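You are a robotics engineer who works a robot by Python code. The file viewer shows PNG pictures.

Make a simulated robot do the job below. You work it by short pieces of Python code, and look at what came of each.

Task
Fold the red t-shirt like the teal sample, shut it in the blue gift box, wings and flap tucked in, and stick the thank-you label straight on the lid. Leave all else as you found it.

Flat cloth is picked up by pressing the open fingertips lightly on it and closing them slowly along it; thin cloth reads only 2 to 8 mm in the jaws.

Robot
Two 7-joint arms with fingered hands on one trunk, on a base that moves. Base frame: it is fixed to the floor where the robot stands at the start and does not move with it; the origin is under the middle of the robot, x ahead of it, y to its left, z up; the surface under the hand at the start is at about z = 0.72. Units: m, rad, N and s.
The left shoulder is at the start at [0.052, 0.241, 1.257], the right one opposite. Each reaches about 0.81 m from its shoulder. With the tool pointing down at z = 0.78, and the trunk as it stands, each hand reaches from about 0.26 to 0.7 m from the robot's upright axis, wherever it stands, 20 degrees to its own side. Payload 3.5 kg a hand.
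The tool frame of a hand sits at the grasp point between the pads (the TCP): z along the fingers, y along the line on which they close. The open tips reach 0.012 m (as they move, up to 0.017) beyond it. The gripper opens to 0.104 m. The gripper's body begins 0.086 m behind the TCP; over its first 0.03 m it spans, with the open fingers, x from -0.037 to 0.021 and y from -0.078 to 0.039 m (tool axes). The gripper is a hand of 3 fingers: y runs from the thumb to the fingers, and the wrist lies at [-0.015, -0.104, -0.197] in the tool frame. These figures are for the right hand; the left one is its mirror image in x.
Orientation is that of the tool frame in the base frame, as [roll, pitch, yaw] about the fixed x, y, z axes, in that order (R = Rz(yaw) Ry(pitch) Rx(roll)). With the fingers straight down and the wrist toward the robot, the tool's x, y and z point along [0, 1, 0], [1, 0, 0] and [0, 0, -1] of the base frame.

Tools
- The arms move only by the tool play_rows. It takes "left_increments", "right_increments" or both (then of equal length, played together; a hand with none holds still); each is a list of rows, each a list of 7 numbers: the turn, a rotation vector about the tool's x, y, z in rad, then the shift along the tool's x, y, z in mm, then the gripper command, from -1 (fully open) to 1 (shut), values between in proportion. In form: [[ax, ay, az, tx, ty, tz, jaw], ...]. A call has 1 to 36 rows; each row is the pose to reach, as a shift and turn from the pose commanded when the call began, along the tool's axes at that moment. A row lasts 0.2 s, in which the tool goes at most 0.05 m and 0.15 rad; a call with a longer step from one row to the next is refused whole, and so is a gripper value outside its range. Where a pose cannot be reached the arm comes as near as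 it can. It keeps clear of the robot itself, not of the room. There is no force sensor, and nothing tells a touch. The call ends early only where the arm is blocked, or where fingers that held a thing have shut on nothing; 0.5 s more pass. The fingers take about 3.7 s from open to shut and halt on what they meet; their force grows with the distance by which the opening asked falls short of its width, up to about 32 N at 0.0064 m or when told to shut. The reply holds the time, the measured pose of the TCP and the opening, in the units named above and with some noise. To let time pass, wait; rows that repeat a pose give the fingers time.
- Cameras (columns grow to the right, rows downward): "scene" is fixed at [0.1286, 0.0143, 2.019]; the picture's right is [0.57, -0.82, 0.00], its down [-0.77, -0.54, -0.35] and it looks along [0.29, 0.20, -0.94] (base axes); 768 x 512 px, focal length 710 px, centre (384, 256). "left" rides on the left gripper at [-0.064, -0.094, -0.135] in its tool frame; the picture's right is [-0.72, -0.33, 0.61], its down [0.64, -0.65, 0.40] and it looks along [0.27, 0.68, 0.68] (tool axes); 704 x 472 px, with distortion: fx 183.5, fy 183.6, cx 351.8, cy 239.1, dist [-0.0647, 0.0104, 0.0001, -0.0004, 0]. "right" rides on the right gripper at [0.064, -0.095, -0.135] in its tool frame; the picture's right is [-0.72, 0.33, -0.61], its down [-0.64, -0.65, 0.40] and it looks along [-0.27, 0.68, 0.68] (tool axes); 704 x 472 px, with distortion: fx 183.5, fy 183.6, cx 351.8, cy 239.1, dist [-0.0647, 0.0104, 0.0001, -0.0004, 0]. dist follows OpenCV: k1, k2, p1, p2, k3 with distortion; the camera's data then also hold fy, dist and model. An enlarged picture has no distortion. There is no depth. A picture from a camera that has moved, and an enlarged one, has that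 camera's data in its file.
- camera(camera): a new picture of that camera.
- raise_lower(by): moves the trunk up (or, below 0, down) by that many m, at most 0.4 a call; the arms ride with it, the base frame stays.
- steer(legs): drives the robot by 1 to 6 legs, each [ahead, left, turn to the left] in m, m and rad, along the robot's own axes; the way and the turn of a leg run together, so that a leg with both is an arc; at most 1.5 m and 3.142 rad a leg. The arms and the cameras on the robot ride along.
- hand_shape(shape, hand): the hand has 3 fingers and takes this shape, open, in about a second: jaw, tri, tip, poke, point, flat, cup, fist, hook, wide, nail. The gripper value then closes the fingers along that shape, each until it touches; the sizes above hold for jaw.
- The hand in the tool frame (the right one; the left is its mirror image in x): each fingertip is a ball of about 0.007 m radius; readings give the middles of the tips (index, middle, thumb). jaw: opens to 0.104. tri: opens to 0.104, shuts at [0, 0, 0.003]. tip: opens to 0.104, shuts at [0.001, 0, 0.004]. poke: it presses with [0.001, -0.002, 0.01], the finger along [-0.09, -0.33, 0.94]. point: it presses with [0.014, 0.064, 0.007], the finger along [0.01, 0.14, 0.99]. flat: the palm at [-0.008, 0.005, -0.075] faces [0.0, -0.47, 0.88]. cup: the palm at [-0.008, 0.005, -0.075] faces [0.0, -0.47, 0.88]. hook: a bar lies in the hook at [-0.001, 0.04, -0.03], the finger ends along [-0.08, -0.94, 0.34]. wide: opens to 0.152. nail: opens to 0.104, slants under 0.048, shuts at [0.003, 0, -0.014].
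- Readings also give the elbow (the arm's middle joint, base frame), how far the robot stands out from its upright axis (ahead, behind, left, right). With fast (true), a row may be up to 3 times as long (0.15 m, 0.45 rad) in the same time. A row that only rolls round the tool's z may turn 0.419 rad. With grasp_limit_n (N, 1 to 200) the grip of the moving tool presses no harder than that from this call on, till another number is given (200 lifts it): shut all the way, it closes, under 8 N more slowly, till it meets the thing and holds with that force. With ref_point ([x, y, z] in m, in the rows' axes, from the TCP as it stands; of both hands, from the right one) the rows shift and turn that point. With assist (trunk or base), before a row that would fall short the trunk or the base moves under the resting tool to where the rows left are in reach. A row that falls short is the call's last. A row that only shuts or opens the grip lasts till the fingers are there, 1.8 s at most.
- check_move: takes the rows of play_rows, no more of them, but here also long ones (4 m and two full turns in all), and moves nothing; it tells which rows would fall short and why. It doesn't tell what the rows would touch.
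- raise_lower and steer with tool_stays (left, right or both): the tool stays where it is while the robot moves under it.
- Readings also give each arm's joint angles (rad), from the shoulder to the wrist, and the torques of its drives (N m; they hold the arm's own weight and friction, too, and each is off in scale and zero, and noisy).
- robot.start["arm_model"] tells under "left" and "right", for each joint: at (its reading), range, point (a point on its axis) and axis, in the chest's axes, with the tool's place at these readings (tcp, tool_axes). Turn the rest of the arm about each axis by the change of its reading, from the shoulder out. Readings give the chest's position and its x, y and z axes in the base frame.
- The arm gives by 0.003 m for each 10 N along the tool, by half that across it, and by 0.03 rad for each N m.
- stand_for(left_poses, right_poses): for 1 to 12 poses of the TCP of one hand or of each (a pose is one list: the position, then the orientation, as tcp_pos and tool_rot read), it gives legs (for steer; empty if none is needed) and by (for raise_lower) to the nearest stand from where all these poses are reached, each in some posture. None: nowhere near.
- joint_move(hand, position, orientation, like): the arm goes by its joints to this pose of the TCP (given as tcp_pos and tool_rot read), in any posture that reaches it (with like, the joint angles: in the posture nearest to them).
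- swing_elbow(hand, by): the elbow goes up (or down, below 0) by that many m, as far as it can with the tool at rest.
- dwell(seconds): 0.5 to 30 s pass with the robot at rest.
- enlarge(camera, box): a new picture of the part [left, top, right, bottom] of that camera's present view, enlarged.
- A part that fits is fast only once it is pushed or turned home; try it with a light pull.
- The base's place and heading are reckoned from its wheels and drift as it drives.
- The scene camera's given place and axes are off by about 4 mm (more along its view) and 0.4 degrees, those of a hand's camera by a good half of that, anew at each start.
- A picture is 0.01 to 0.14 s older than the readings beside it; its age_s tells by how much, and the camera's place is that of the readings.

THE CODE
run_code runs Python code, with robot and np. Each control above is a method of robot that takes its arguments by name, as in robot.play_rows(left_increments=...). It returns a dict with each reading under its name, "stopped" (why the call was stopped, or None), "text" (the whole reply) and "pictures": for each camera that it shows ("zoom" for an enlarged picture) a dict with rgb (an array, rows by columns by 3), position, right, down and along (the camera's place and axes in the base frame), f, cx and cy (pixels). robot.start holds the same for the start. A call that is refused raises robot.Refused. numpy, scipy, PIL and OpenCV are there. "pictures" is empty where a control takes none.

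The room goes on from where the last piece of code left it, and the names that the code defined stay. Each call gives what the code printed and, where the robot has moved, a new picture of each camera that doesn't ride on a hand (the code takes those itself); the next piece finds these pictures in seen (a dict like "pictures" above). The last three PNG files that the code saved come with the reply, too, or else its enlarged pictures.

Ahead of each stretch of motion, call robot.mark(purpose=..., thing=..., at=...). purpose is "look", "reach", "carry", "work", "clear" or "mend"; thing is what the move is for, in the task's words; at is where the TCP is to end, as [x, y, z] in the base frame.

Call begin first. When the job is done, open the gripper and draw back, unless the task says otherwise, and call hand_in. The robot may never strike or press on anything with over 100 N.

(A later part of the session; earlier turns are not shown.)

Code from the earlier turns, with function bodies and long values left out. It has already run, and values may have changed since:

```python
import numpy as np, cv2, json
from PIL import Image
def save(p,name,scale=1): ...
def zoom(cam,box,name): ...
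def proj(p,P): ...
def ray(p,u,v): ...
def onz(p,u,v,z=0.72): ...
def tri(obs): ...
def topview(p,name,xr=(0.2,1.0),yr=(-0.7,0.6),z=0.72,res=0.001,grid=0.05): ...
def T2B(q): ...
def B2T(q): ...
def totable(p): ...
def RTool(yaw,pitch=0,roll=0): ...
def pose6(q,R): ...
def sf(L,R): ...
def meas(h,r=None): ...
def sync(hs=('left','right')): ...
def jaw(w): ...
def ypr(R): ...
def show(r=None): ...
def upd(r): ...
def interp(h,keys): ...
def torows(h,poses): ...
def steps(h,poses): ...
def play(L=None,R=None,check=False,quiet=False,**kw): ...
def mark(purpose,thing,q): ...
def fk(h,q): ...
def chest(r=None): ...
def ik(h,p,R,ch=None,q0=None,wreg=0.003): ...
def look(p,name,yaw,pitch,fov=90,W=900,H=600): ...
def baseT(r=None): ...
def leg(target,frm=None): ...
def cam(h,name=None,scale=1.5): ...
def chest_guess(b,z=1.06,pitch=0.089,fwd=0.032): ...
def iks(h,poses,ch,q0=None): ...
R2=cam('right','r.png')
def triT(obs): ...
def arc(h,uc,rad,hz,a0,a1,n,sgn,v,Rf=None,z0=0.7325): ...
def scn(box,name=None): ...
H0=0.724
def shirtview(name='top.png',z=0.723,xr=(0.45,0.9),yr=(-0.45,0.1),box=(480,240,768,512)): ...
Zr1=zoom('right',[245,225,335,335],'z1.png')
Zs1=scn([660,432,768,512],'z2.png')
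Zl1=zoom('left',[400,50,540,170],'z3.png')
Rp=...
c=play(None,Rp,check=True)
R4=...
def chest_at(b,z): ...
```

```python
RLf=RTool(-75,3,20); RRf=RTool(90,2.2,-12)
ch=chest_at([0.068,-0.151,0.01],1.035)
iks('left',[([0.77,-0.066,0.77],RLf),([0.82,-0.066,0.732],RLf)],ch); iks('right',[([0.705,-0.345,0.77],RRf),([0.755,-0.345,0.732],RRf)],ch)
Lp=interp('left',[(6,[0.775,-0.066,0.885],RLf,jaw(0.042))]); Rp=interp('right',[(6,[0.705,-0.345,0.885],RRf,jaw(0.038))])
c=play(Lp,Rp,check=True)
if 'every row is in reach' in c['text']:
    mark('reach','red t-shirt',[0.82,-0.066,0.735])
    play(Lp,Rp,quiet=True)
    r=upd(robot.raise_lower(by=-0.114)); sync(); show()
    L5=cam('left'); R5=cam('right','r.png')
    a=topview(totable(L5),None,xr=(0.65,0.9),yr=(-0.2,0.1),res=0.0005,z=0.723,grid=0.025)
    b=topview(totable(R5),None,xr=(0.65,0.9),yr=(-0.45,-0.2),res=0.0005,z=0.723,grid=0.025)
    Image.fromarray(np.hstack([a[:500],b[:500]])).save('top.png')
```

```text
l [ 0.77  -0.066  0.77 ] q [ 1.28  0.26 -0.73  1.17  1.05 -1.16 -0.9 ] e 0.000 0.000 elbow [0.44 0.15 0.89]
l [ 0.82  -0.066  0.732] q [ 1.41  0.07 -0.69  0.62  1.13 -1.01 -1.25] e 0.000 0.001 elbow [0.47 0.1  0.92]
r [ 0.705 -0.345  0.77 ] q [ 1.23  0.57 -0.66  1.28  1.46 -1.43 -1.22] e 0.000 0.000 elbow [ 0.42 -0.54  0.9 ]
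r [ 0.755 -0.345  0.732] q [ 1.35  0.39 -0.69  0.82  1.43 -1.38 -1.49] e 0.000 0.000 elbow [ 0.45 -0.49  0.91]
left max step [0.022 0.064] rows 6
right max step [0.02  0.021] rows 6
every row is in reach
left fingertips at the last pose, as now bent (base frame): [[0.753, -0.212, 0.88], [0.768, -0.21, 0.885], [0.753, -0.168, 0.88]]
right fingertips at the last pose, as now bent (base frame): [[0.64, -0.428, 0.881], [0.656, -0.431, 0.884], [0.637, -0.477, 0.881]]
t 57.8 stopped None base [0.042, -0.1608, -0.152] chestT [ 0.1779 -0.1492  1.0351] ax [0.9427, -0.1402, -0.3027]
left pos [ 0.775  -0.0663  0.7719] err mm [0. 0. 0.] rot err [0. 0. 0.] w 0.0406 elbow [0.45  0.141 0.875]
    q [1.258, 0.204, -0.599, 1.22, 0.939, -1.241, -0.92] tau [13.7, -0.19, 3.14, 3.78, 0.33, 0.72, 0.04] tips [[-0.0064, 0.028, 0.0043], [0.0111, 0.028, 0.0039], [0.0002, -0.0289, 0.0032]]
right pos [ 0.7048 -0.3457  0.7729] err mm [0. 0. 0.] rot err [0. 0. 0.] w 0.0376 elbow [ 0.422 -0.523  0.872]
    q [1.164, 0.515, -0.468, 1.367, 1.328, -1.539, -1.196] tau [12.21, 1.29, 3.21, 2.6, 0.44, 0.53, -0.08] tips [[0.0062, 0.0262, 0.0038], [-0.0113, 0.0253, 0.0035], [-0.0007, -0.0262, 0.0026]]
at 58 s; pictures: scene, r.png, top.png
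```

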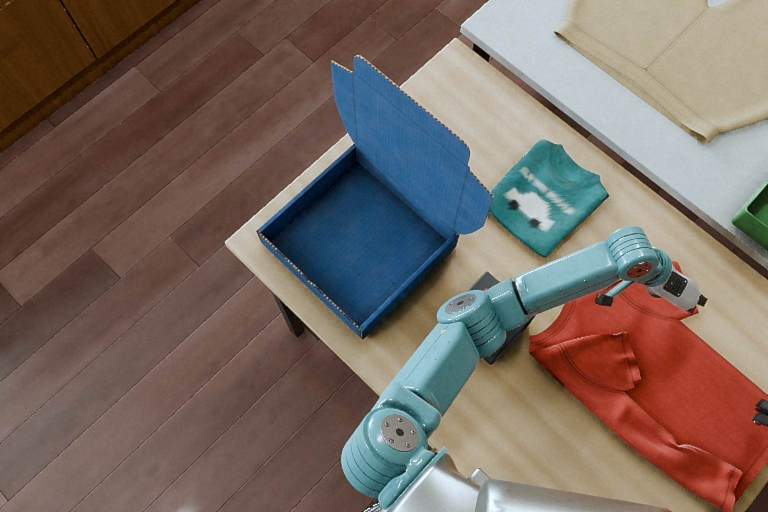

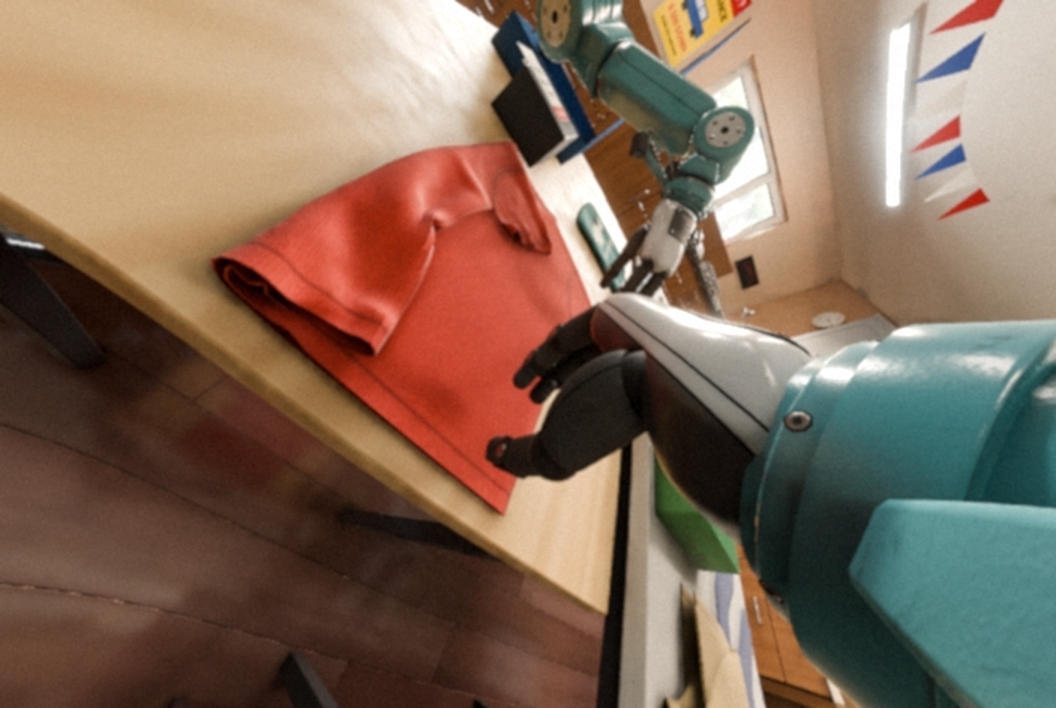

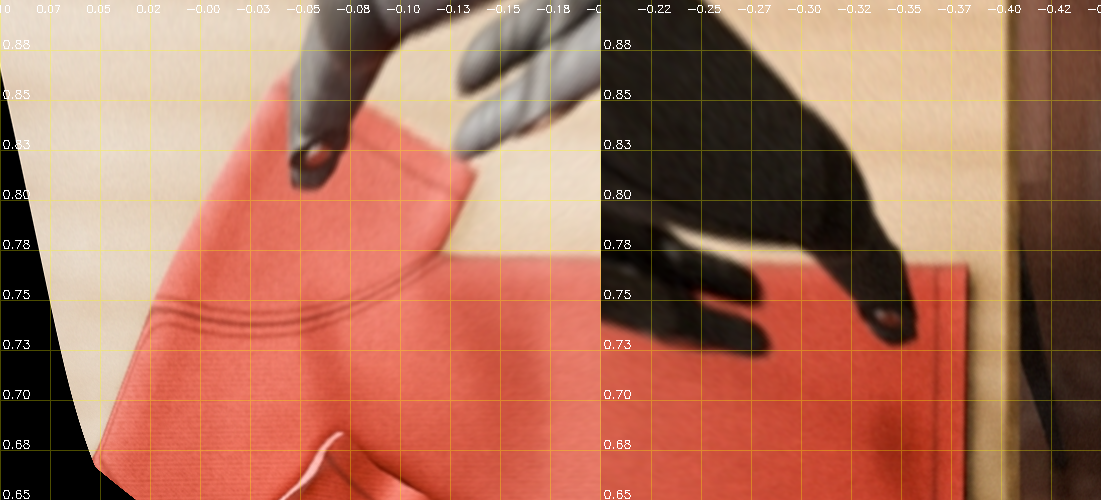

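```python
mark('reach','red t-shirt',[0.82,-0.068,0.732])
r=upd(robot.swing_elbow(hand='left',by=0.07)); show()
Lp=interp('left',[(4,[0.82,-0.069,0.748],RLf,None),(7,[0.821,-0.069,0.732],None,None)]); Rp=interp('right',[(4,[0.754,-0.347,0.748],RRf,None),(7,[0.755,-0.347,0.7318],None,None)])
c=play(Lp,Rp,check=True)
if 'every row is in reach' in c['text']:
    play(Lp,Rp)
    Zl3=zoom('left',[290,180,440,340],'z1.png'); Zr3=zoom('right',[270,200,420,360],'z2.png')
```

```text
t 59.0 stopped None base [0.0421, -0.1608, -0.152] chestT [ 0.1782 -0.149   1.0354] ax [0.9427, -0.1402, -0.3026]
left pos [ 0.7749 -0.0661  0.7706] err mm [-0.   0.2 -1.3] rot err [ 0.001 -0.002 -0.001] w 0.0406 elbow [0.466 0.192 0.941]
    q [1.529, 0.412, -1.199, 1.218, 1.354, -0.913, -0.75] tau [13.65, -0.22, 5.25, 1.53, 0.22, 0.7, 0.02] tips [[-0.0064, 0.028, 0.0043], [0.0111, 0.028, 0.0039], [0.0002, -0.0289, 0.0032]]
right pos [ 0.7053 -0.3452  0.7714] err mm [ 0.4  0.5 -1.5] rot err [0.    0.003 0.   ] w 0.0376 elbow [ 0.422 -0.523  0.872]
    q [1.162, 0.513, -0.469, 1.361, 1.328, -1.538, -1.199] tau [11.87, 1.63, 3.31, 2.44, 0.39, 0.53, -0.09] tips [[0.0062, 0.0262, 0.0038], [-0.0113, 0.0253, 0.0035], [-0.0007, -0.0262, 0.0026]]
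left max step [0.018 0.001] rows 7
right max step [0.019 0.002] rows 7
every row is in reach
left fingertips at the last pose, as now bent (base frame): [[0.798, -0.228, 0.726], [0.814, -0.226, 0.732], [0.798, -0.171, 0.726]]
right fingertips at the last pose, as now bent (base frame): [[0.689, -0.435, 0.725], [0.705, -0.438, 0.729], [0.686, -0.487, 0.726]]
t 60.8 stopped None base [0.0421, -0.1608, -0.152] chestT [ 0.1771 -0.149   1.0357] ax [0.9431, -0.1403, -0.3014]
left pos [ 0.8208 -0.0694  0.734 ] err mm [-0.2 -0.4  2. ] rot err [0.    0.001 0.   ] w 0.0413 elbow [0.481 0.128 0.937]
    q [1.525, 0.195, -1.127, 0.742, 1.47, -0.874, -1.11] tau [12.4, -0.19, 2.08, 1.31, -0.13, 0.16, 0.09] tips [[-0.0064, 0.028, 0.0043], [0.0111, 0.028, 0.0039], [0.0002, -0.0289, 0.0032]]
right pos [ 0.755  -0.3459  0.7336] err mm [0.  1.1 1.8] rot err [ 0.002 -0.004 -0.   ] w 0.0382 elbow [ 0.453 -0.486  0.892]
    q [1.288, 0.384, -0.513, 0.941, 1.286, -1.457, -1.445] tau [11.06, 1.32, 1.36, 2.05, -0.04, 0.15, -0.04] tips [[0.0062, 0.0262, 0.0038], [-0.0113, 0.0253, 0.0035], [-0.0007, -0.0257, 0.003]]
at 61 s; pictures: scene, z1.png, z2.png
```

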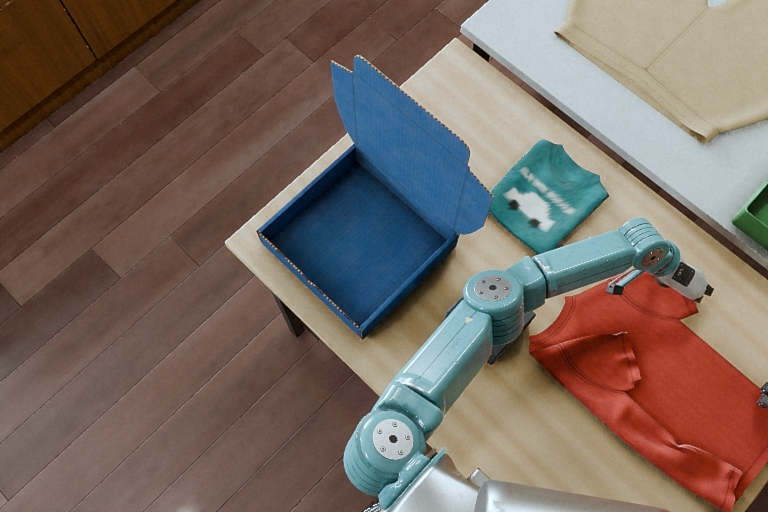

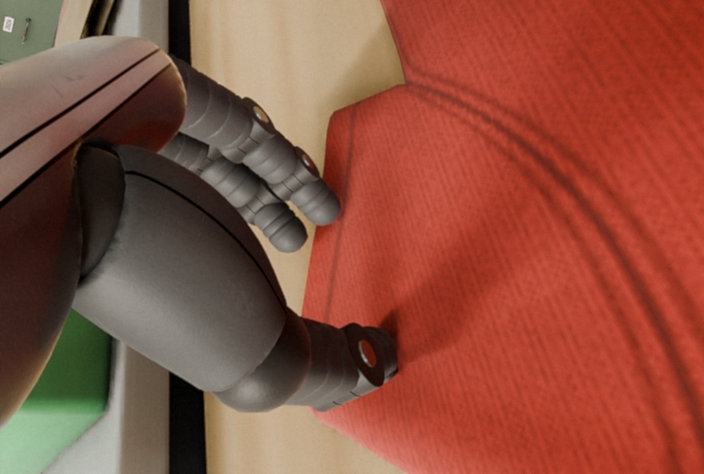

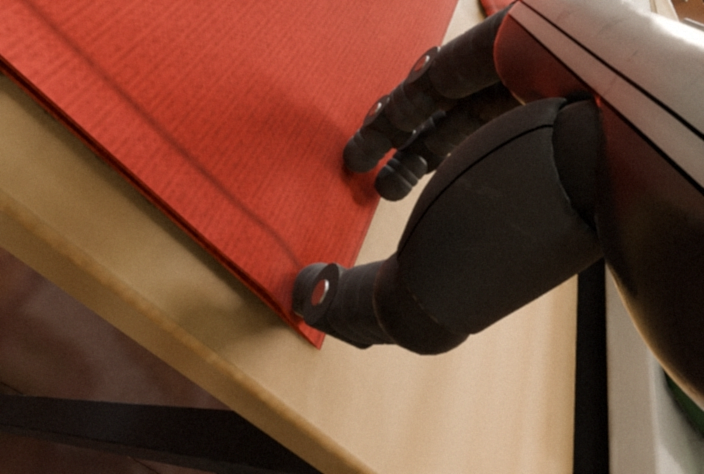

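```python
mark('work','red t-shirt',[0.60,-0.069,0.76])
Lp=interp('left',[(8,[0.821,-0.069,0.7317],None,1.0),(10,None,None,1.0)])
Rp=interp('right',[(k,[0.755,-0.347+0.017*k/8,0.7315],None,jaw(0.038*(1-k/8))) for k in range(1,9)]+[(10,None,None,1.0)])
r=play(Lp,Rp)
Lp=interp('left',[(2,[0.815,-0.069,H0+0.03],None,None),(5,[0.775,-0.07,H0+0.055],RTool(-75,3,24),None)])
Rp=interp('right',[(2,[0.753,-0.330,H0+0.018],None,None),(5,[0.738,-0.330,H0+0.03],RTool(90,2.2,-18),None)])
r=play(Lp,Rp)
Zl3=zoom('left',[270,160,460,360],'z1.png'); Zr3=zoom('right',[250,180,440,380],'z2.png'); shirtview()
```

```text
t 63.6 stopped None base [0.0421, -0.1608, -0.152] chestT [ 0.1774 -0.1492  1.0354] ax [0.9429, -0.1403, -0.302]
left pos [ 0.8209 -0.0702  0.7328] err mm [-0.1 -1.2  1.1] rot err [-0.004 -0.001  0.   ] w 0.0035 elbow [0.481 0.128 0.936]
    q [1.522, 0.194, -1.124, 0.74, 1.473, -0.873, -1.114] tau [12.98, 0.56, 2.61, 1.16, -0.23, 0.2, 0.02] tips [[-0.0048, 0.0042, 0.0029], [0.012, 0.0047, 0.0011], [0.002, 0.0047, -0.0028]]
right pos [ 0.7547 -0.3286  0.7325] err mm [-0.3  1.4  1. ] rot err [-0.003 -0.002  0.001] w 0.0066 elbow [ 0.454 -0.479  0.889]
    q [1.285, 0.36, -0.522, 0.956, 1.274, -1.445, -1.414] tau [11.59, 0.11, 1.33, 1.99, 0.13, 0.28, -0.1] tips [[0.0056, 0.0098, 0.0028], [-0.0106, 0.0066, 0.002], [0.0015, -0.0024, -0.0007]]
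STOPPED clock: 65.1
left_tcp_pos: [0.7545, -0.1927, 0.7764]
left_tool_rot: [3.081, -0.411, 0.126]
left_gripper_width: 0.0
left_shape: jaw
left_fingertips: [[-0.0073, 0.0068, 0.0049], [0.0113, 0.004, 0.004], [0.001, 0.0007, 0.0009]]
left_joint angles: [1.532, 0.436, -1.22, 1.293, 1.283, -0.871, -0.691]
left_joint torques: [13.71, 0.46, 5.41, 1.93, -0.02, 0.78, 0.11]
left_elbow: [0.49, 0.122, 0.94]
right_tcp_pos: [0.6764, -0.4431, 0.7514]
right_tool_rot: [3.098, 0.305, 2.97]
right_gripper_width: 0.0046
right_shape: jaw
right_fingertips: [[0.0065, 0.0097, 0.0044], [-0.0111, 0.0051, 0.0024], [0.0016, -0.0026, 0.0003]]
right_joint angles: [1.175, 0.447, -0.487, 1.257, 1.265, -1.422, -1.311]
right_joint torques: [13.39, 1.21, 3.33, 2.86, 0.53, 0.3, -0.1]
right_elbow: [0.344, -0.567, 0.867]
left joints allow a turn about the tool's z of: [0.873, -2.967]
right joints allow a turn about the tool's z of: [4.538, -1.396]
trunk travel left (down, up): [-0.128, 0.626]
robot x, y, heading: [0.0421, -0.1608, -0.152]
stands out: [0.73, 0.24, 0.42, 0.43]
chest position: [0.1529, -0.1757, 1.0343]
chest axes: [[0.9422, -0.1401, -0.3043], [0.1471, 0.9891, 0.0], [0.301, -0.0447, 0.9526]]
stopped in row 5 (left hand): the held thing left the tool; the commanded pose is now the measured one
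t 65.1 stopped stopped in row 5 (left hand): the held thing left the tool; the commanded pose is now the measured one base [0.0421, -0.1608, -0.152] chestT [ 0.179  -0.149   1.0343] ax [0.9422, -0.1401, -0.3043]
left pos [ 0.7756 -0.0696  0.7764] err mm [ 0.6  0.4 -2.6] rot err [-0.003 -0.007 -0.002] w 0.0 elbow [0.464 0.199 0.94 ]
    q [1.532, 0.436, -1.22, 1.293, 1.283, -0.871, -0.691] tau [13.71, 0.46, 5.41, 1.93, -0.02, 0.78, 0.11] tips [[-0.0073, 0.0068, 0.0049], [0.0113, 0.004, 0.004], [0.001, 0.0007, 0.0009]]
right pos [ 0.7385 -0.3293  0.7514] err mm [ 0.5  0.7 -2.6] rot err [-0.004  0.009 -0.001] w 0.0046 elbow [ 0.43  -0.505  0.867]
    q [1.175, 0.447, -0.487, 1.257, 1.265, -1.422, -1.311] tau [13.39, 1.21, 3.33, 2.86, 0.53, 0.3, -0.1] tips [[0.0065, 0.0097, 0.0044], [-0.0111, 0.0051, 0.0024], [0.0016, -0.0026, 0.0003]]
at 65 s; pictures: scene, z1.png, z2.png, top.png
```

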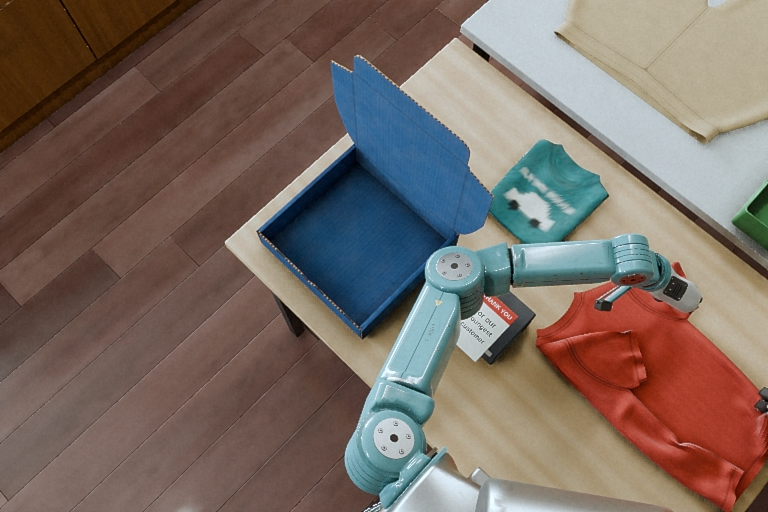

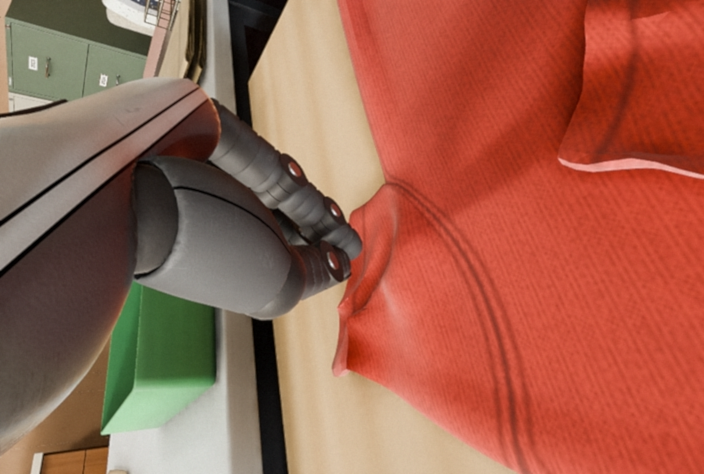

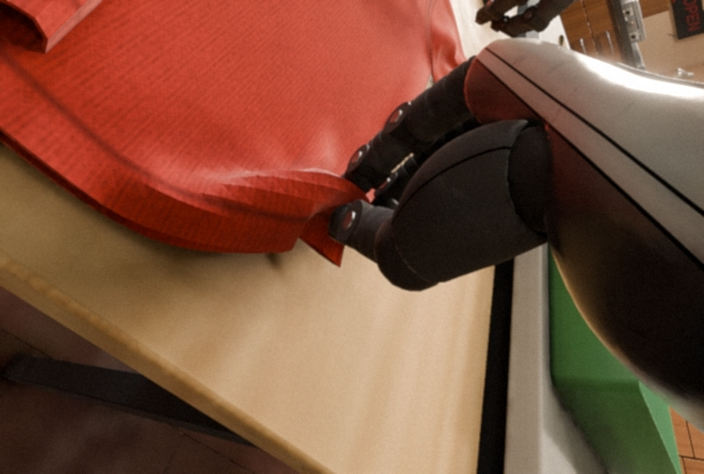

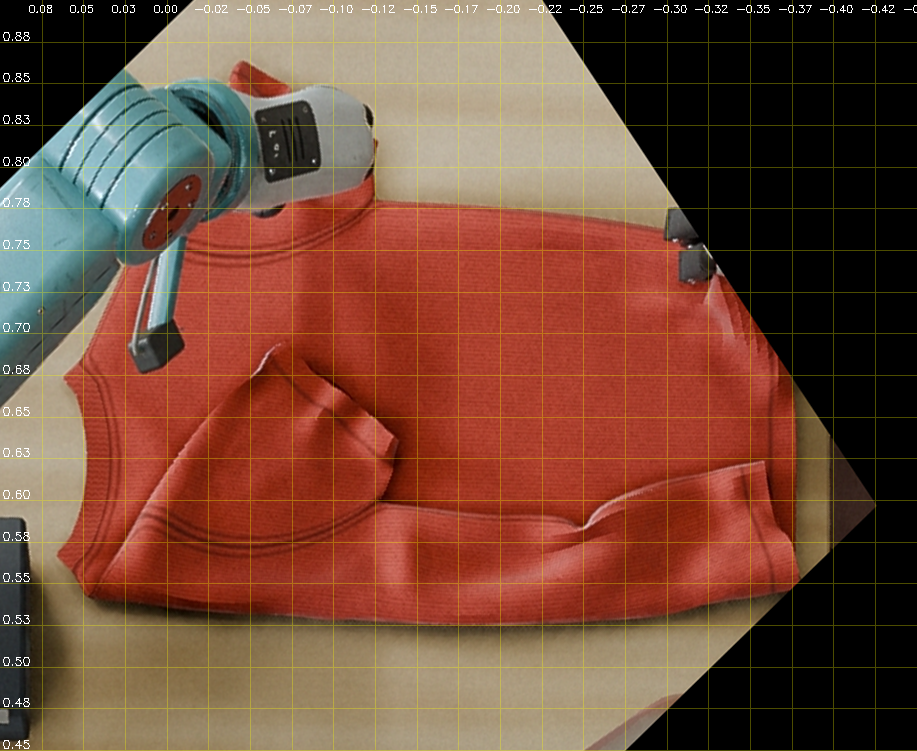

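```python
sync(); L5=cam('left')
Zl3=zoom('left',[290,210,430,350],'z1.png')
topview(totable(Zl3),'top.png',xr=(0.72,0.92),yr=(-0.18,0.06),res=0.0003,z=0.724,grid=0.025)
Zr3=zoom('right',[365,160,445,240],'z2.png')
```

```text
at 65 s; pictures: z1.png, top.png, z2.png
```

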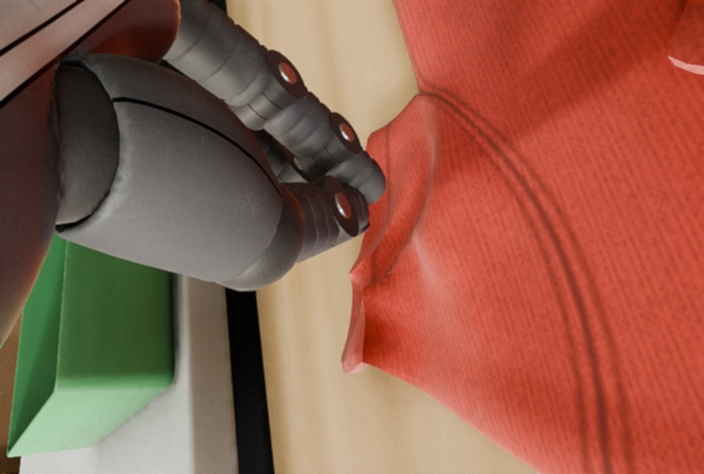

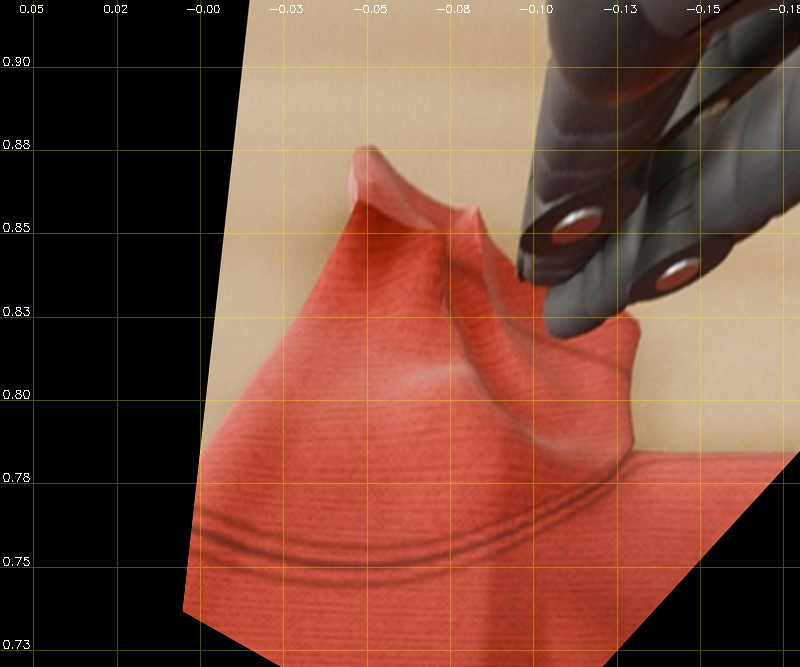

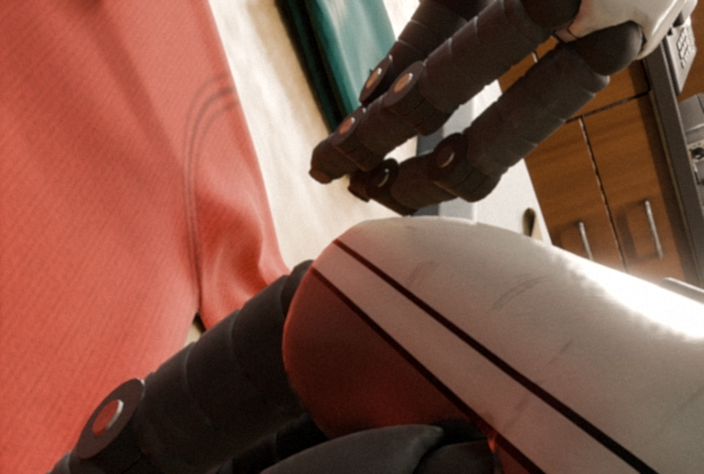

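```python
mark('mend','red t-shirt',[0.803,-0.06,0.732])
RLf=RTool(-50,1.5,4); dy=RLf[:,1].copy(); dy[2]=0
p0=np.array([0.808,-0.068,0.7312])
Lp=interp('left',[(4,[0.80,-0.069,0.77],RTool(-60,2,12),jaw(0.022)),(8,p0+[0,0,0.016],RLf,jaw(0.044)),(11,p0,None,None)])
c=play(Lp,None,check=True)
if 'every row is in reach' in c['text']:
    play(Lp)
    Zl3=zoom('left',[290,180,440,340],'z1.png')
    Lp=interp('left',[(k,p0-dy*0.014*k/9,None,jaw(0.044*(1-k/9))) for k in range(1,10)]+[(11,None,None,1.0)])
    play(Lp)
    Zl3=zoom('left',[290,180,440,340],'z2.png')
```

```text
left max step [0.008 0.081] rows 11
every row is in reach
left fingertips at the last pose, as now bent (base frame): [[0.785, -0.207, 0.726], [0.798, -0.194, 0.728], [0.788, -0.197, 0.732]]
t 67.9 stopped None base [0.0421, -0.1608, -0.152] chestT [ 0.1784 -0.1491  1.0345] ax [0.9424, -0.1401, -0.3036]
left pos [ 0.8083 -0.0683  0.7333] err mm [ 0.3 -0.3  2.1] rot err [-0.     0.002  0.   ] w 0.0429 elbow [0.483 0.128 0.942]
    q [1.55, 0.195, -1.164, 0.778, 1.323, -0.922, -0.466] tau [13.73, -0.93, 2.75, 1.4, -0.04, 0.25, 0.09] tips [[-0.0057, 0.0292, 0.0039], [0.0112, 0.0284, 0.0045], [0.0009, -0.0303, 0.0034]]
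right pos [ 0.7383 -0.3291  0.7518] err mm [-0.2  0.2  0.4] rot err [-0.     0.    -0.001] w 0.0013 elbow [ 0.431 -0.504  0.868]
    q [1.176, 0.445, -0.487, 1.253, 1.267, -1.424, -1.312] tau [12.84, 1.29, 3.23, 2.66, 0.47, 0.44, -0.05] tips [[0.0076, 0.0102, 0.004], [-0.0079, 0.0047, 0.0031], [0.0032, -0.0031, 0.0014]]
t 70.5 stopped None base [0.0421, -0.1608, -0.152] chestT [ 0.1785 -0.1491  1.0344] ax [0.9424, -0.1401, -0.3038]
left pos [ 0.7989 -0.0578  0.7329] err mm [-0.1 -0.5  1.7] rot err [-0.001  0.001 -0.001] w 0.0078 elbow [0.477 0.149 0.936]
    q [1.527, 0.265, -1.168, 0.895, 1.304, -0.93, -0.414] tau [13.19, 0.41, 3.17, 1.54, -0.06, 0.17, -0.01] tips [[-0.0066, 0.0107, 0.0039], [0.0102, 0.0087, 0.0024], [-0.0031, -0.0027, 0.0]]
right pos [ 0.7384 -0.329   0.7516] err mm [-0.1  0.3  0.2] rot err [-0.002  0.    -0.001] w 0.0013 elbow [ 0.431 -0.504  0.868]
    q [1.176, 0.445, -0.487, 1.253, 1.267, -1.424, -1.312] tau [13.12, 1.91, 3.65, 3.05, 0.41, 0.38, -0.05] tips [[0.0076, 0.0102, 0.004], [-0.0079, 0.0047, 0.0031], [0.0032, -0.0031, 0.0014]]
at 71 s; pictures: scene, z1.png, z2.png
```

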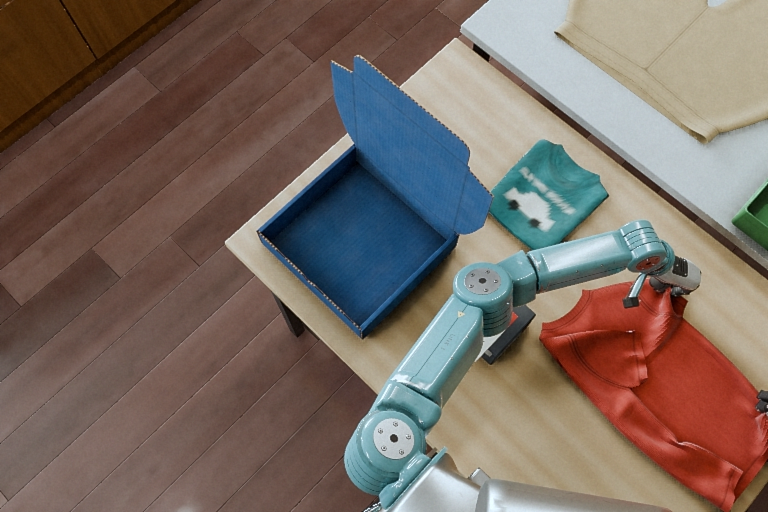

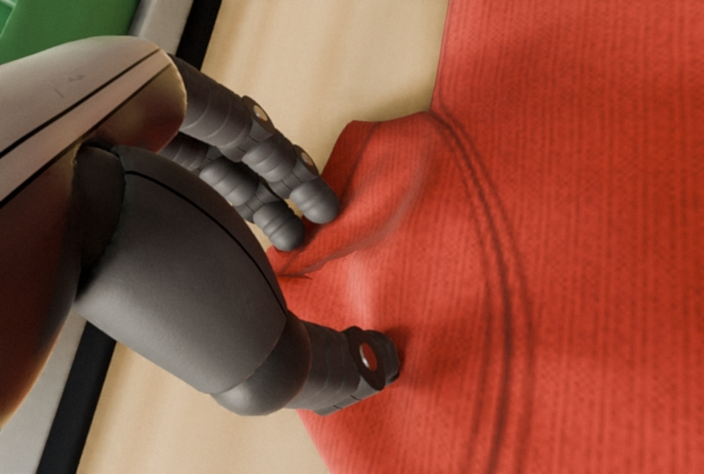

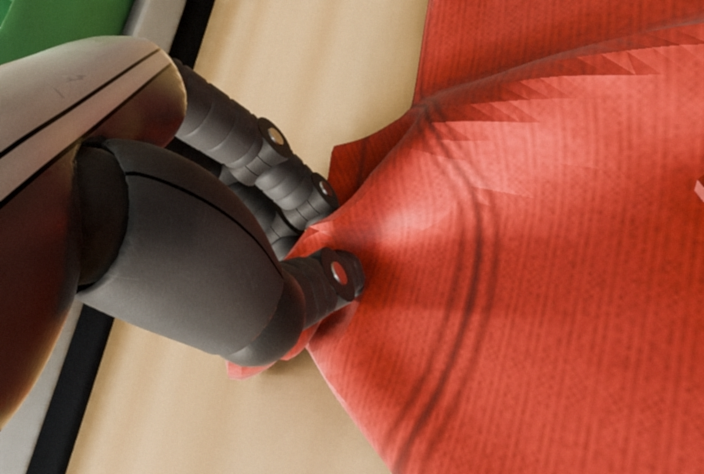

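```python
Zt=shirtview()
R5=cam('right','r.png'); L5=cam('left','l.png')
```

```text
at 71 s; pictures: top.png, r.png, l.png
```

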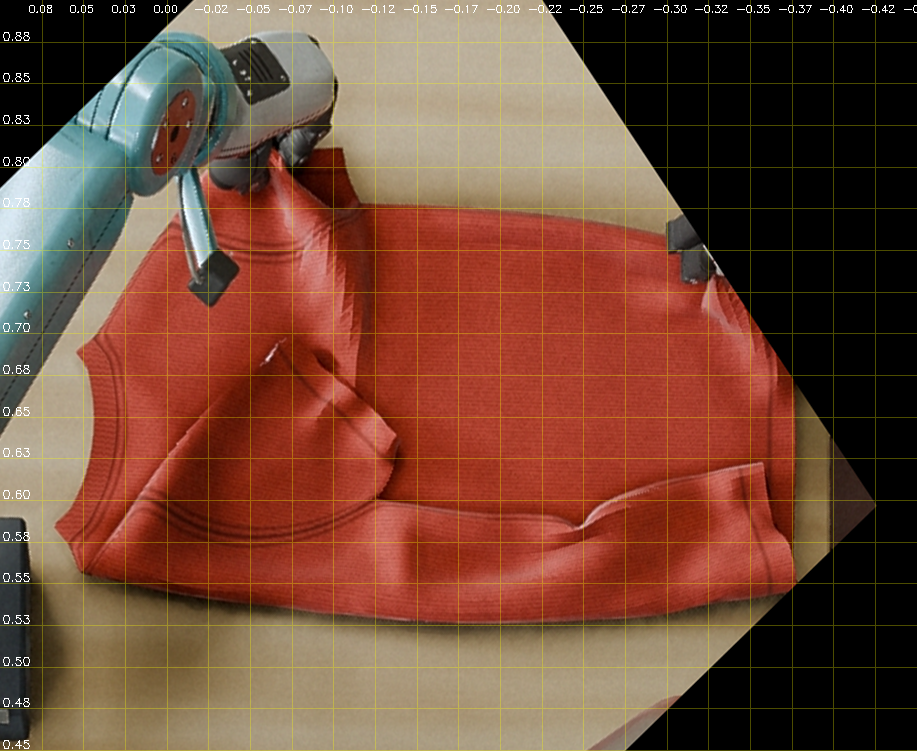

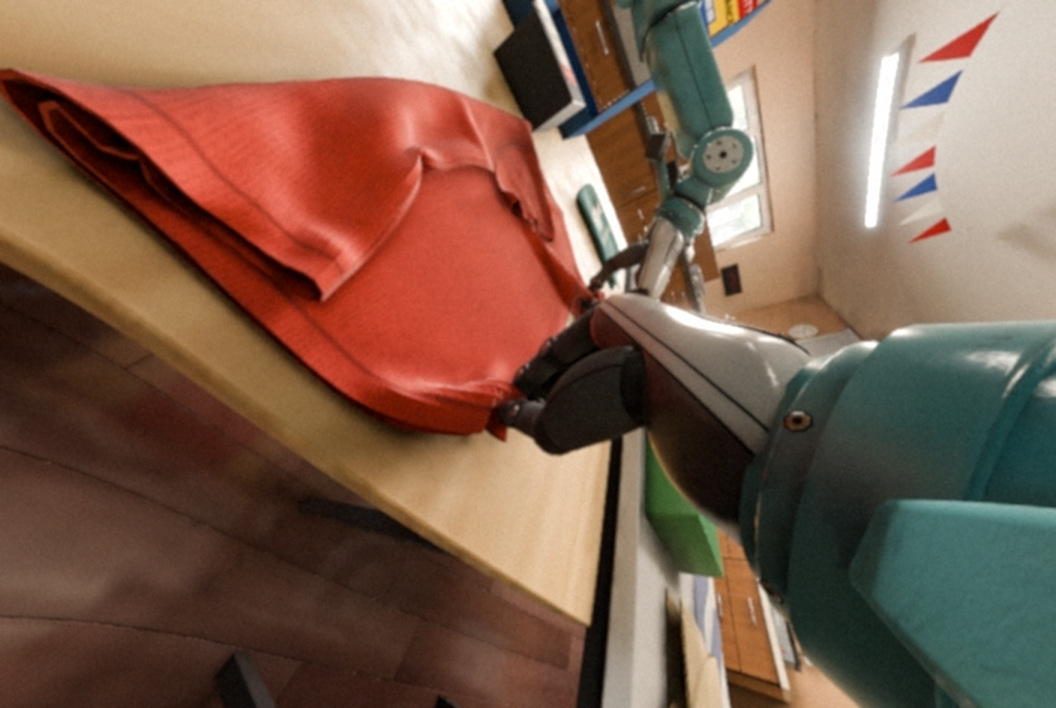

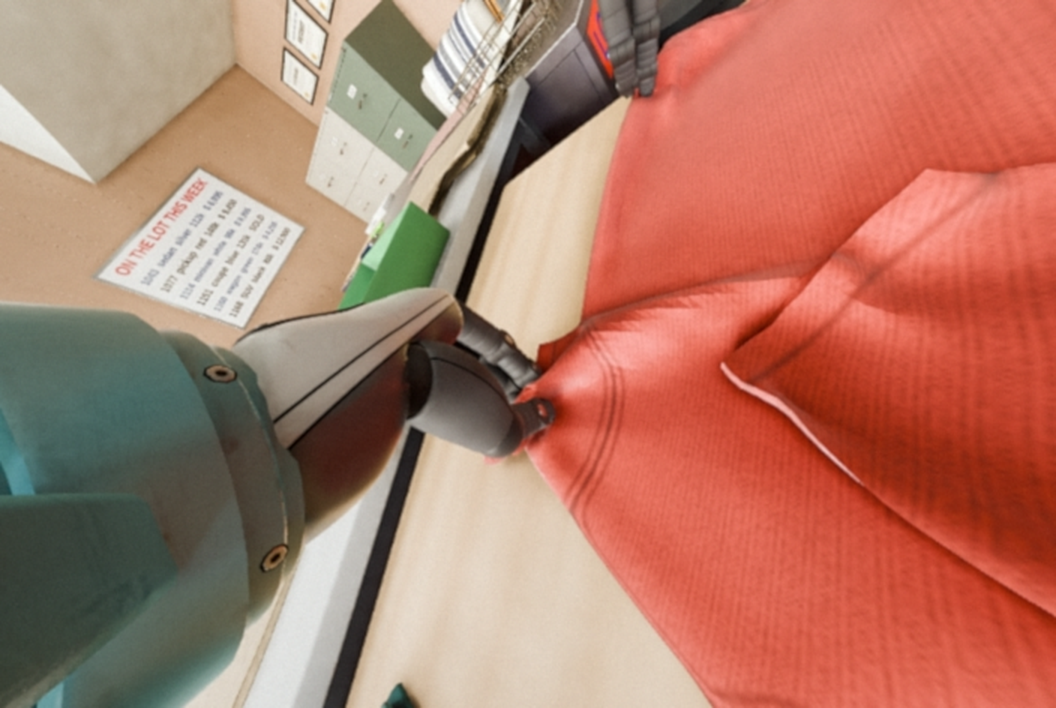

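```python
mark('work','red t-shirt',[0.68,-0.043,0.75])
Lp=interp('left',[(2,[0.794,-0.057,H0+0.028],None,None),(6,[0.745,-0.05,H0+0.052],RTool(-55,2,20),None)])
Rp=interp('right',[(6,[0.715,-0.329,H0+0.034],RTool(90,2.2,-26),None)])
r=play(Lp,Rp)
if not r['stopped']:
    r=upd(robot.raise_lower(by=0.09,tool_stays='both')); show()
    Lp=interp('left',[(6,[0.694,-0.043,H0+0.04],RTool(-60,2,30),None)])
    Rp=interp('right',[(6,[0.686,-0.329,H0+0.026],RTool(90,2.2,-36),None)])
    r=play(Lp,Rp)
Zl3=zoom('left',[270,100,540,400],'z1.png'); Zr3=zoom('right',[230,160,440,380],'z2.png'); shirtview()
```

```text
t 72.4 stopped None base [0.0421, -0.1608, -0.152] chestT [ 0.1786 -0.1491  1.0348] ax [0.9425, -0.1402, -0.3034]
left pos [ 0.7446 -0.0504  0.7764] err mm [-0.4 -0.4  0.4] rot err [ 0.     0.    -0.002] w 0.007 elbow [0.455 0.222 0.945]
    q [1.541, 0.524, -1.293, 1.55, 0.941, -0.981, -0.024] tau [12.8, 0.92, 5.75, 1.41, -0.42, 0.54, 0.1] tips [[-0.0068, 0.0122, 0.0039], [0.0102, 0.0087, 0.0024], [-0.0031, -0.0027, 0.0]]
right pos [ 0.7144 -0.3288  0.7581] err mm [-0.6  0.2  0.1] rot err [-0.002  0.005  0.001] w 0.0013 elbow [ 0.395 -0.53   0.843]
    q [1.014, 0.534, -0.443, 1.557, 1.223, -1.328, -1.25] tau [12.01, 2.22, 3.75, 2.62, 0.32, 0.46, -0.08] tips [[0.0076, 0.0102, 0.004], [-0.0079, 0.0047, 0.0031], [0.0032, -0.0031, 0.0014]]
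t 74.5 stopped None base [0.0421, -0.1608, -0.152] chestT [ 0.1424 -0.1495  1.124 ] ax [0.9686, -0.1441, -0.2026]
left pos [ 0.7448 -0.0506  0.7747] err mm [-0.2 -0.6 -1.3] rot err [ 0.001 -0.002 -0.002] w 0.007 elbow [0.423 0.184 1.006]
    q [1.351, 0.394, -1.381, 1.203, 0.962, -0.724, -0.171] tau [14.32, 0.65, 5.18, 1.78, -0.29, 0.48, 0.09] tips [[-0.0068, 0.0122, 0.0039], [0.0102, 0.0087, 0.0024], [-0.0031, -0.0027, 0.0]]
right pos [ 0.7148 -0.3284  0.7569] err mm [-0.2  0.6 -1.1] rot err [ 0.003  0.001 -0.003] w 0.0013 elbow [ 0.368 -0.498  0.923]
    q [0.913, 0.421, -0.501, 1.187, 1.225, -1.15, -1.539] tau [12.44, 2.76, 3.13, 3.7, 0.3, 0.34, -0.02] tips [[0.0076, 0.0102, 0.004], [-0.0079, 0.0047, 0.0031], [0.0032, -0.0031, 0.0014]]
t 76.6 stopped None base [0.0421, -0.1608, -0.152] chestT [ 0.1422 -0.1495  1.1241] ax [0.9686, -0.1441, -0.2024]
left pos [ 0.694  -0.0433  0.7639] err mm [ 0.  -0.3 -0.1] rot err [ 0.002 -0.     0.004] w 0.007 elbow [0.393 0.226 0.984]
    q [1.232, 0.543, -1.395, 1.564, 0.562, -0.77, 0.037] tau [12.48, 0.64, 5.27, 1.55, -0.4, 0.31, 0.01] tips [[-0.0068, 0.0122, 0.0039], [0.0102, 0.0087, 0.0024], [-0.0031, -0.0027, 0.0]]
right pos [ 0.6856 -0.3282  0.7503] err mm [-0.4  0.8  0.3] rot err [-0.007 -0.    -0.002] w 0.0013 elbow [ 0.316 -0.523  0.894]
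    q [0.691, 0.506, -0.457, 1.475, 1.178, -0.983, -1.543] tau [10.23, 2.79, 3.46, 3.31, 0.19, 0.55, -0.02] tips [[0.0076, 0.0102, 0.004], [-0.0079, 0.0047, 0.0031], [0.0032, -0.0031, 0.0014]]
at 77 s; pictures: scene, z1.png, z2.png, top.png
```

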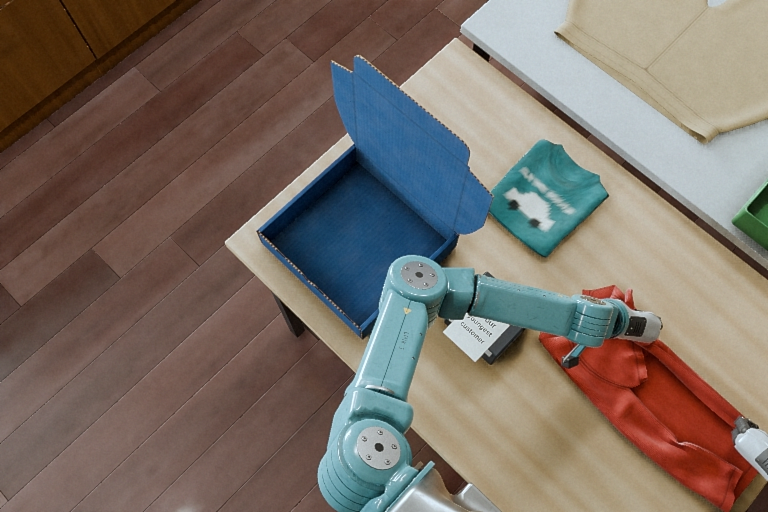

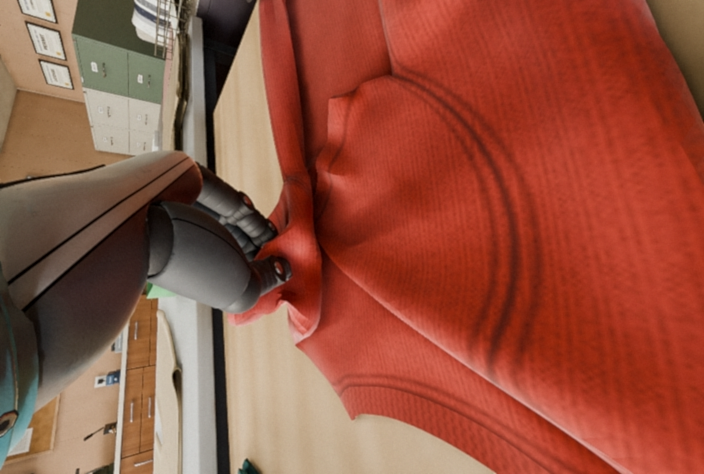

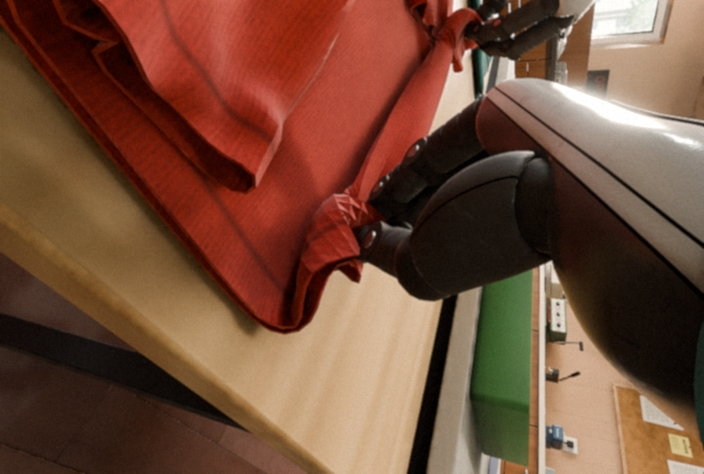

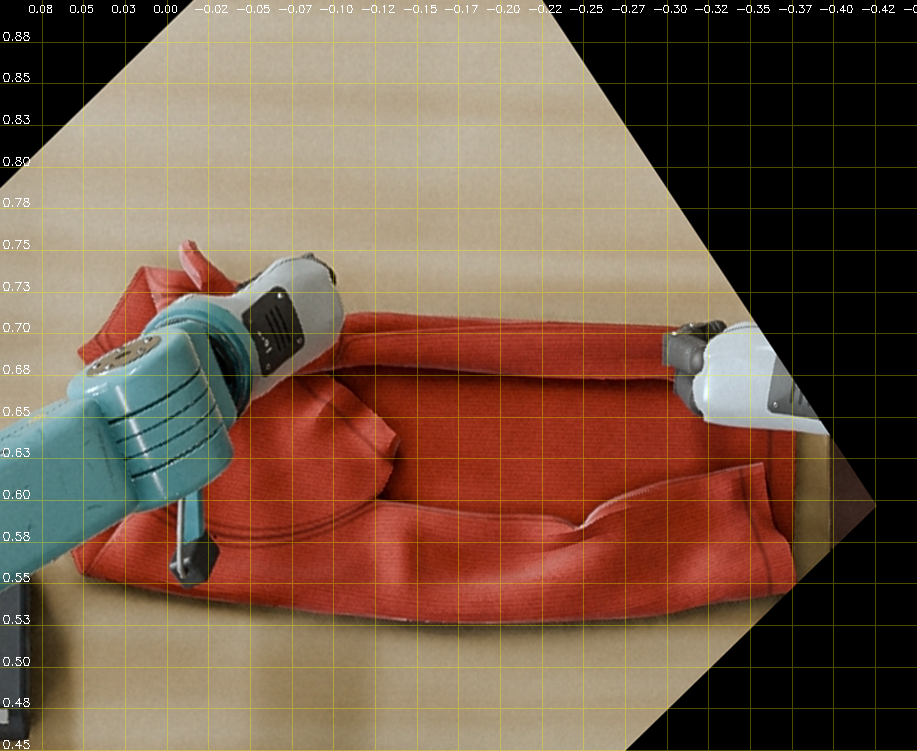

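```python
mark('work','red t-shirt',[0.672,-0.04,0.748])
Lp=interp('left',[(4,[0.670,-0.040,H0+0.026],RTool(-60,2,32),None)])
Rp=interp('right',[(4,[0.676,-0.329,H0+0.019],RTool(90,2.2,-38),None)])
r=play(Lp,Rp,quiet=True)
mark('clear','red t-shirt',[0.73,-0.05,0.80])
Lp=interp('left',[(7,None,None,jaw(0.040)),(10,[0.662,-0.04,0.785],RTool(-60,2,26),None),(14,[0.715,-0.045,0.815],RTool(-60,2,14),None)])
Rp=interp('right',[(7,[0.676,-0.342,H0+0.019],None,jaw(0.036)),(10,[0.668,-0.342,0.775],RTool(86,2,-30),None),(14,[0.70,-0.338,0.80],RTool(72,2,-14),None)])
c=play(Lp,Rp,check=True)
if 'every row is in reach' in c['text']:
    r=play(Lp,Rp)
    Zl3=zoom('left',[290,140,520,380],'z1.png'); Zr3=zoom('right',[230,160,440,380],'z2.png'); shirtview()
```

```text
left max step [0.022 0.052] rows 14
right max step [0.014 0.091] rows 14
every row is in reach
left fingertips at the last pose, as now bent (base frame): [[0.697, -0.173, 0.81], [0.711, -0.164, 0.815], [0.695, -0.158, 0.814]]
right fingertips at the last pose, as now bent (base frame): [[0.637, -0.434, 0.795], [0.646, -0.446, 0.799], [0.633, -0.447, 0.798]]
t 81.9 stopped None base [0.0421, -0.1608, -0.152] chestT [ 0.142  -0.1496  1.1249] ax [0.9688, -0.1441, -0.2017]
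left pos [ 0.7155 -0.0464  0.8156] err mm [ 0.5 -1.4  0.6] rot err [-0.    -0.002  0.002] w 0.0379 elbow [0.418 0.214 1.026]
    q [1.401, 0.497, -1.344, 1.342, 1.204, -0.82, -0.312] tau [13.6, 0.46, 5.43, 1.82, -0.11, 0.71, 0.12] tips [[-0.0067, 0.0266, 0.0039], [0.0108, 0.0272, 0.0036], [0.0003, -0.027, 0.0029]]
right pos [ 0.6996 -0.338   0.8001] err mm [-0.4  0.   0.1] rot err [-0.003  0.003  0.002] w 0.0336 elbow [ 0.37  -0.507  0.932]
    q [0.935, 0.452, -0.471, 1.349, 1.084, -1.274, -0.997] tau [11.57, 1.72, 3.44, 3.5, 0.33, 0.59, -0.09] tips [[0.0051, 0.0249, 0.0047], [-0.0113, 0.0252, 0.0034], [-0.0014, -0.0255, 0.0027]]
at 82 s; pictures: scene, z1.png, z2.png, top.png
```

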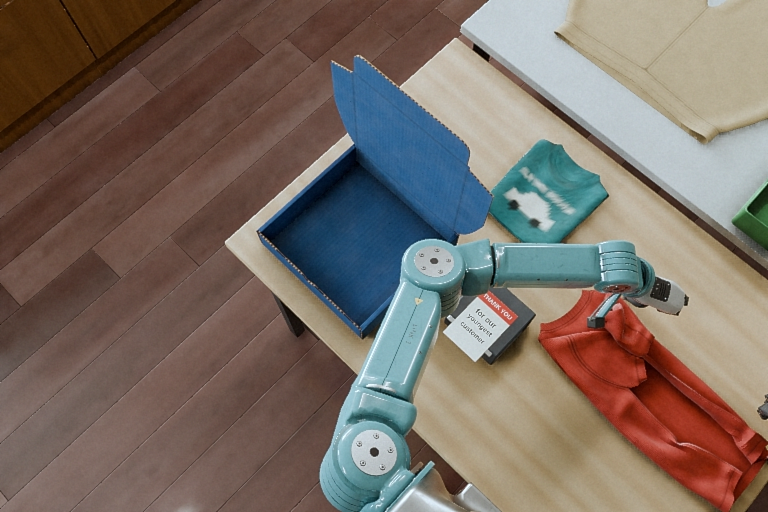

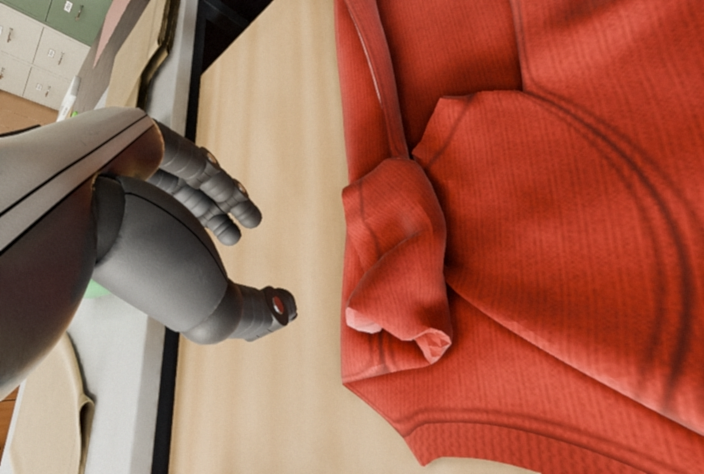

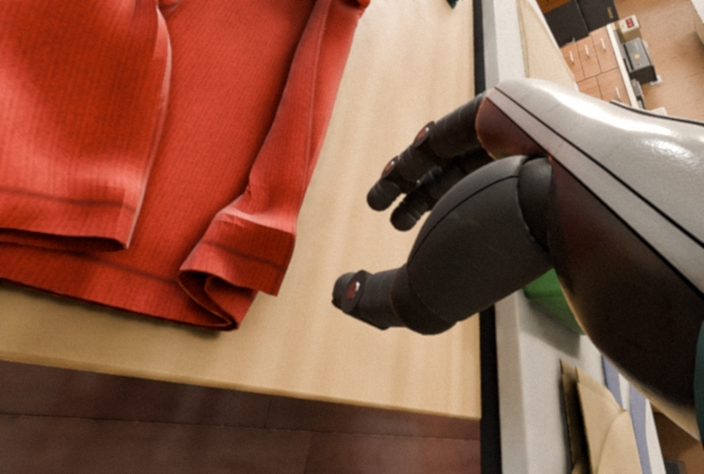

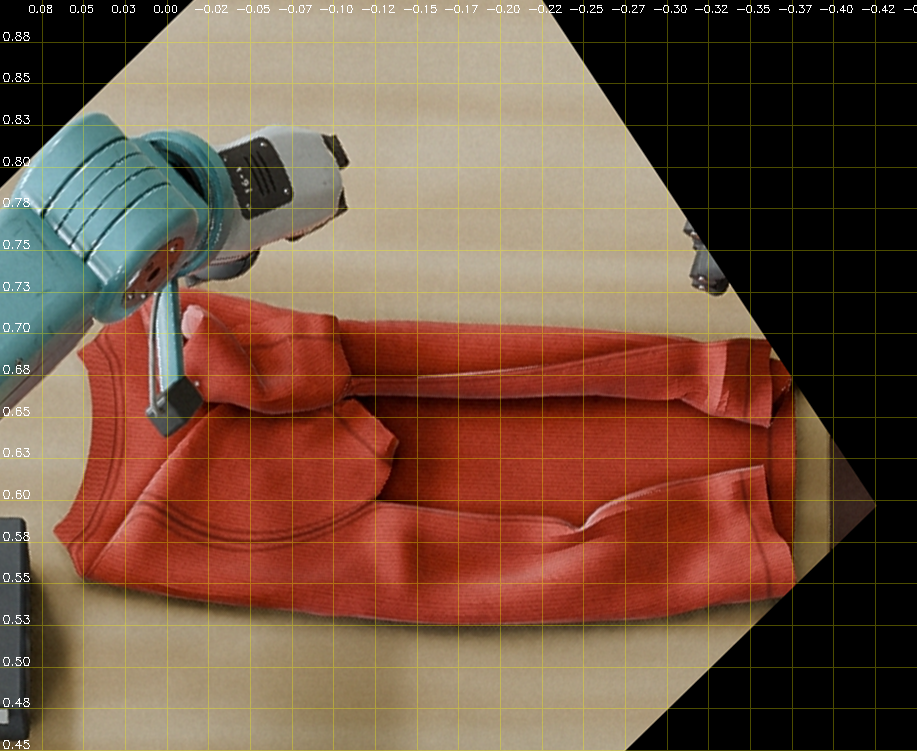

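```python
Zs1=scn([590,285,680,375],'z1.png'); Zr1=zoom('right',[330,130,430,230],'z2.png'); Zs2=scn([700,410,768,490],'z3.png')
```

```text
at 82 s; pictures: z1.png, z2.png, z3.png
```

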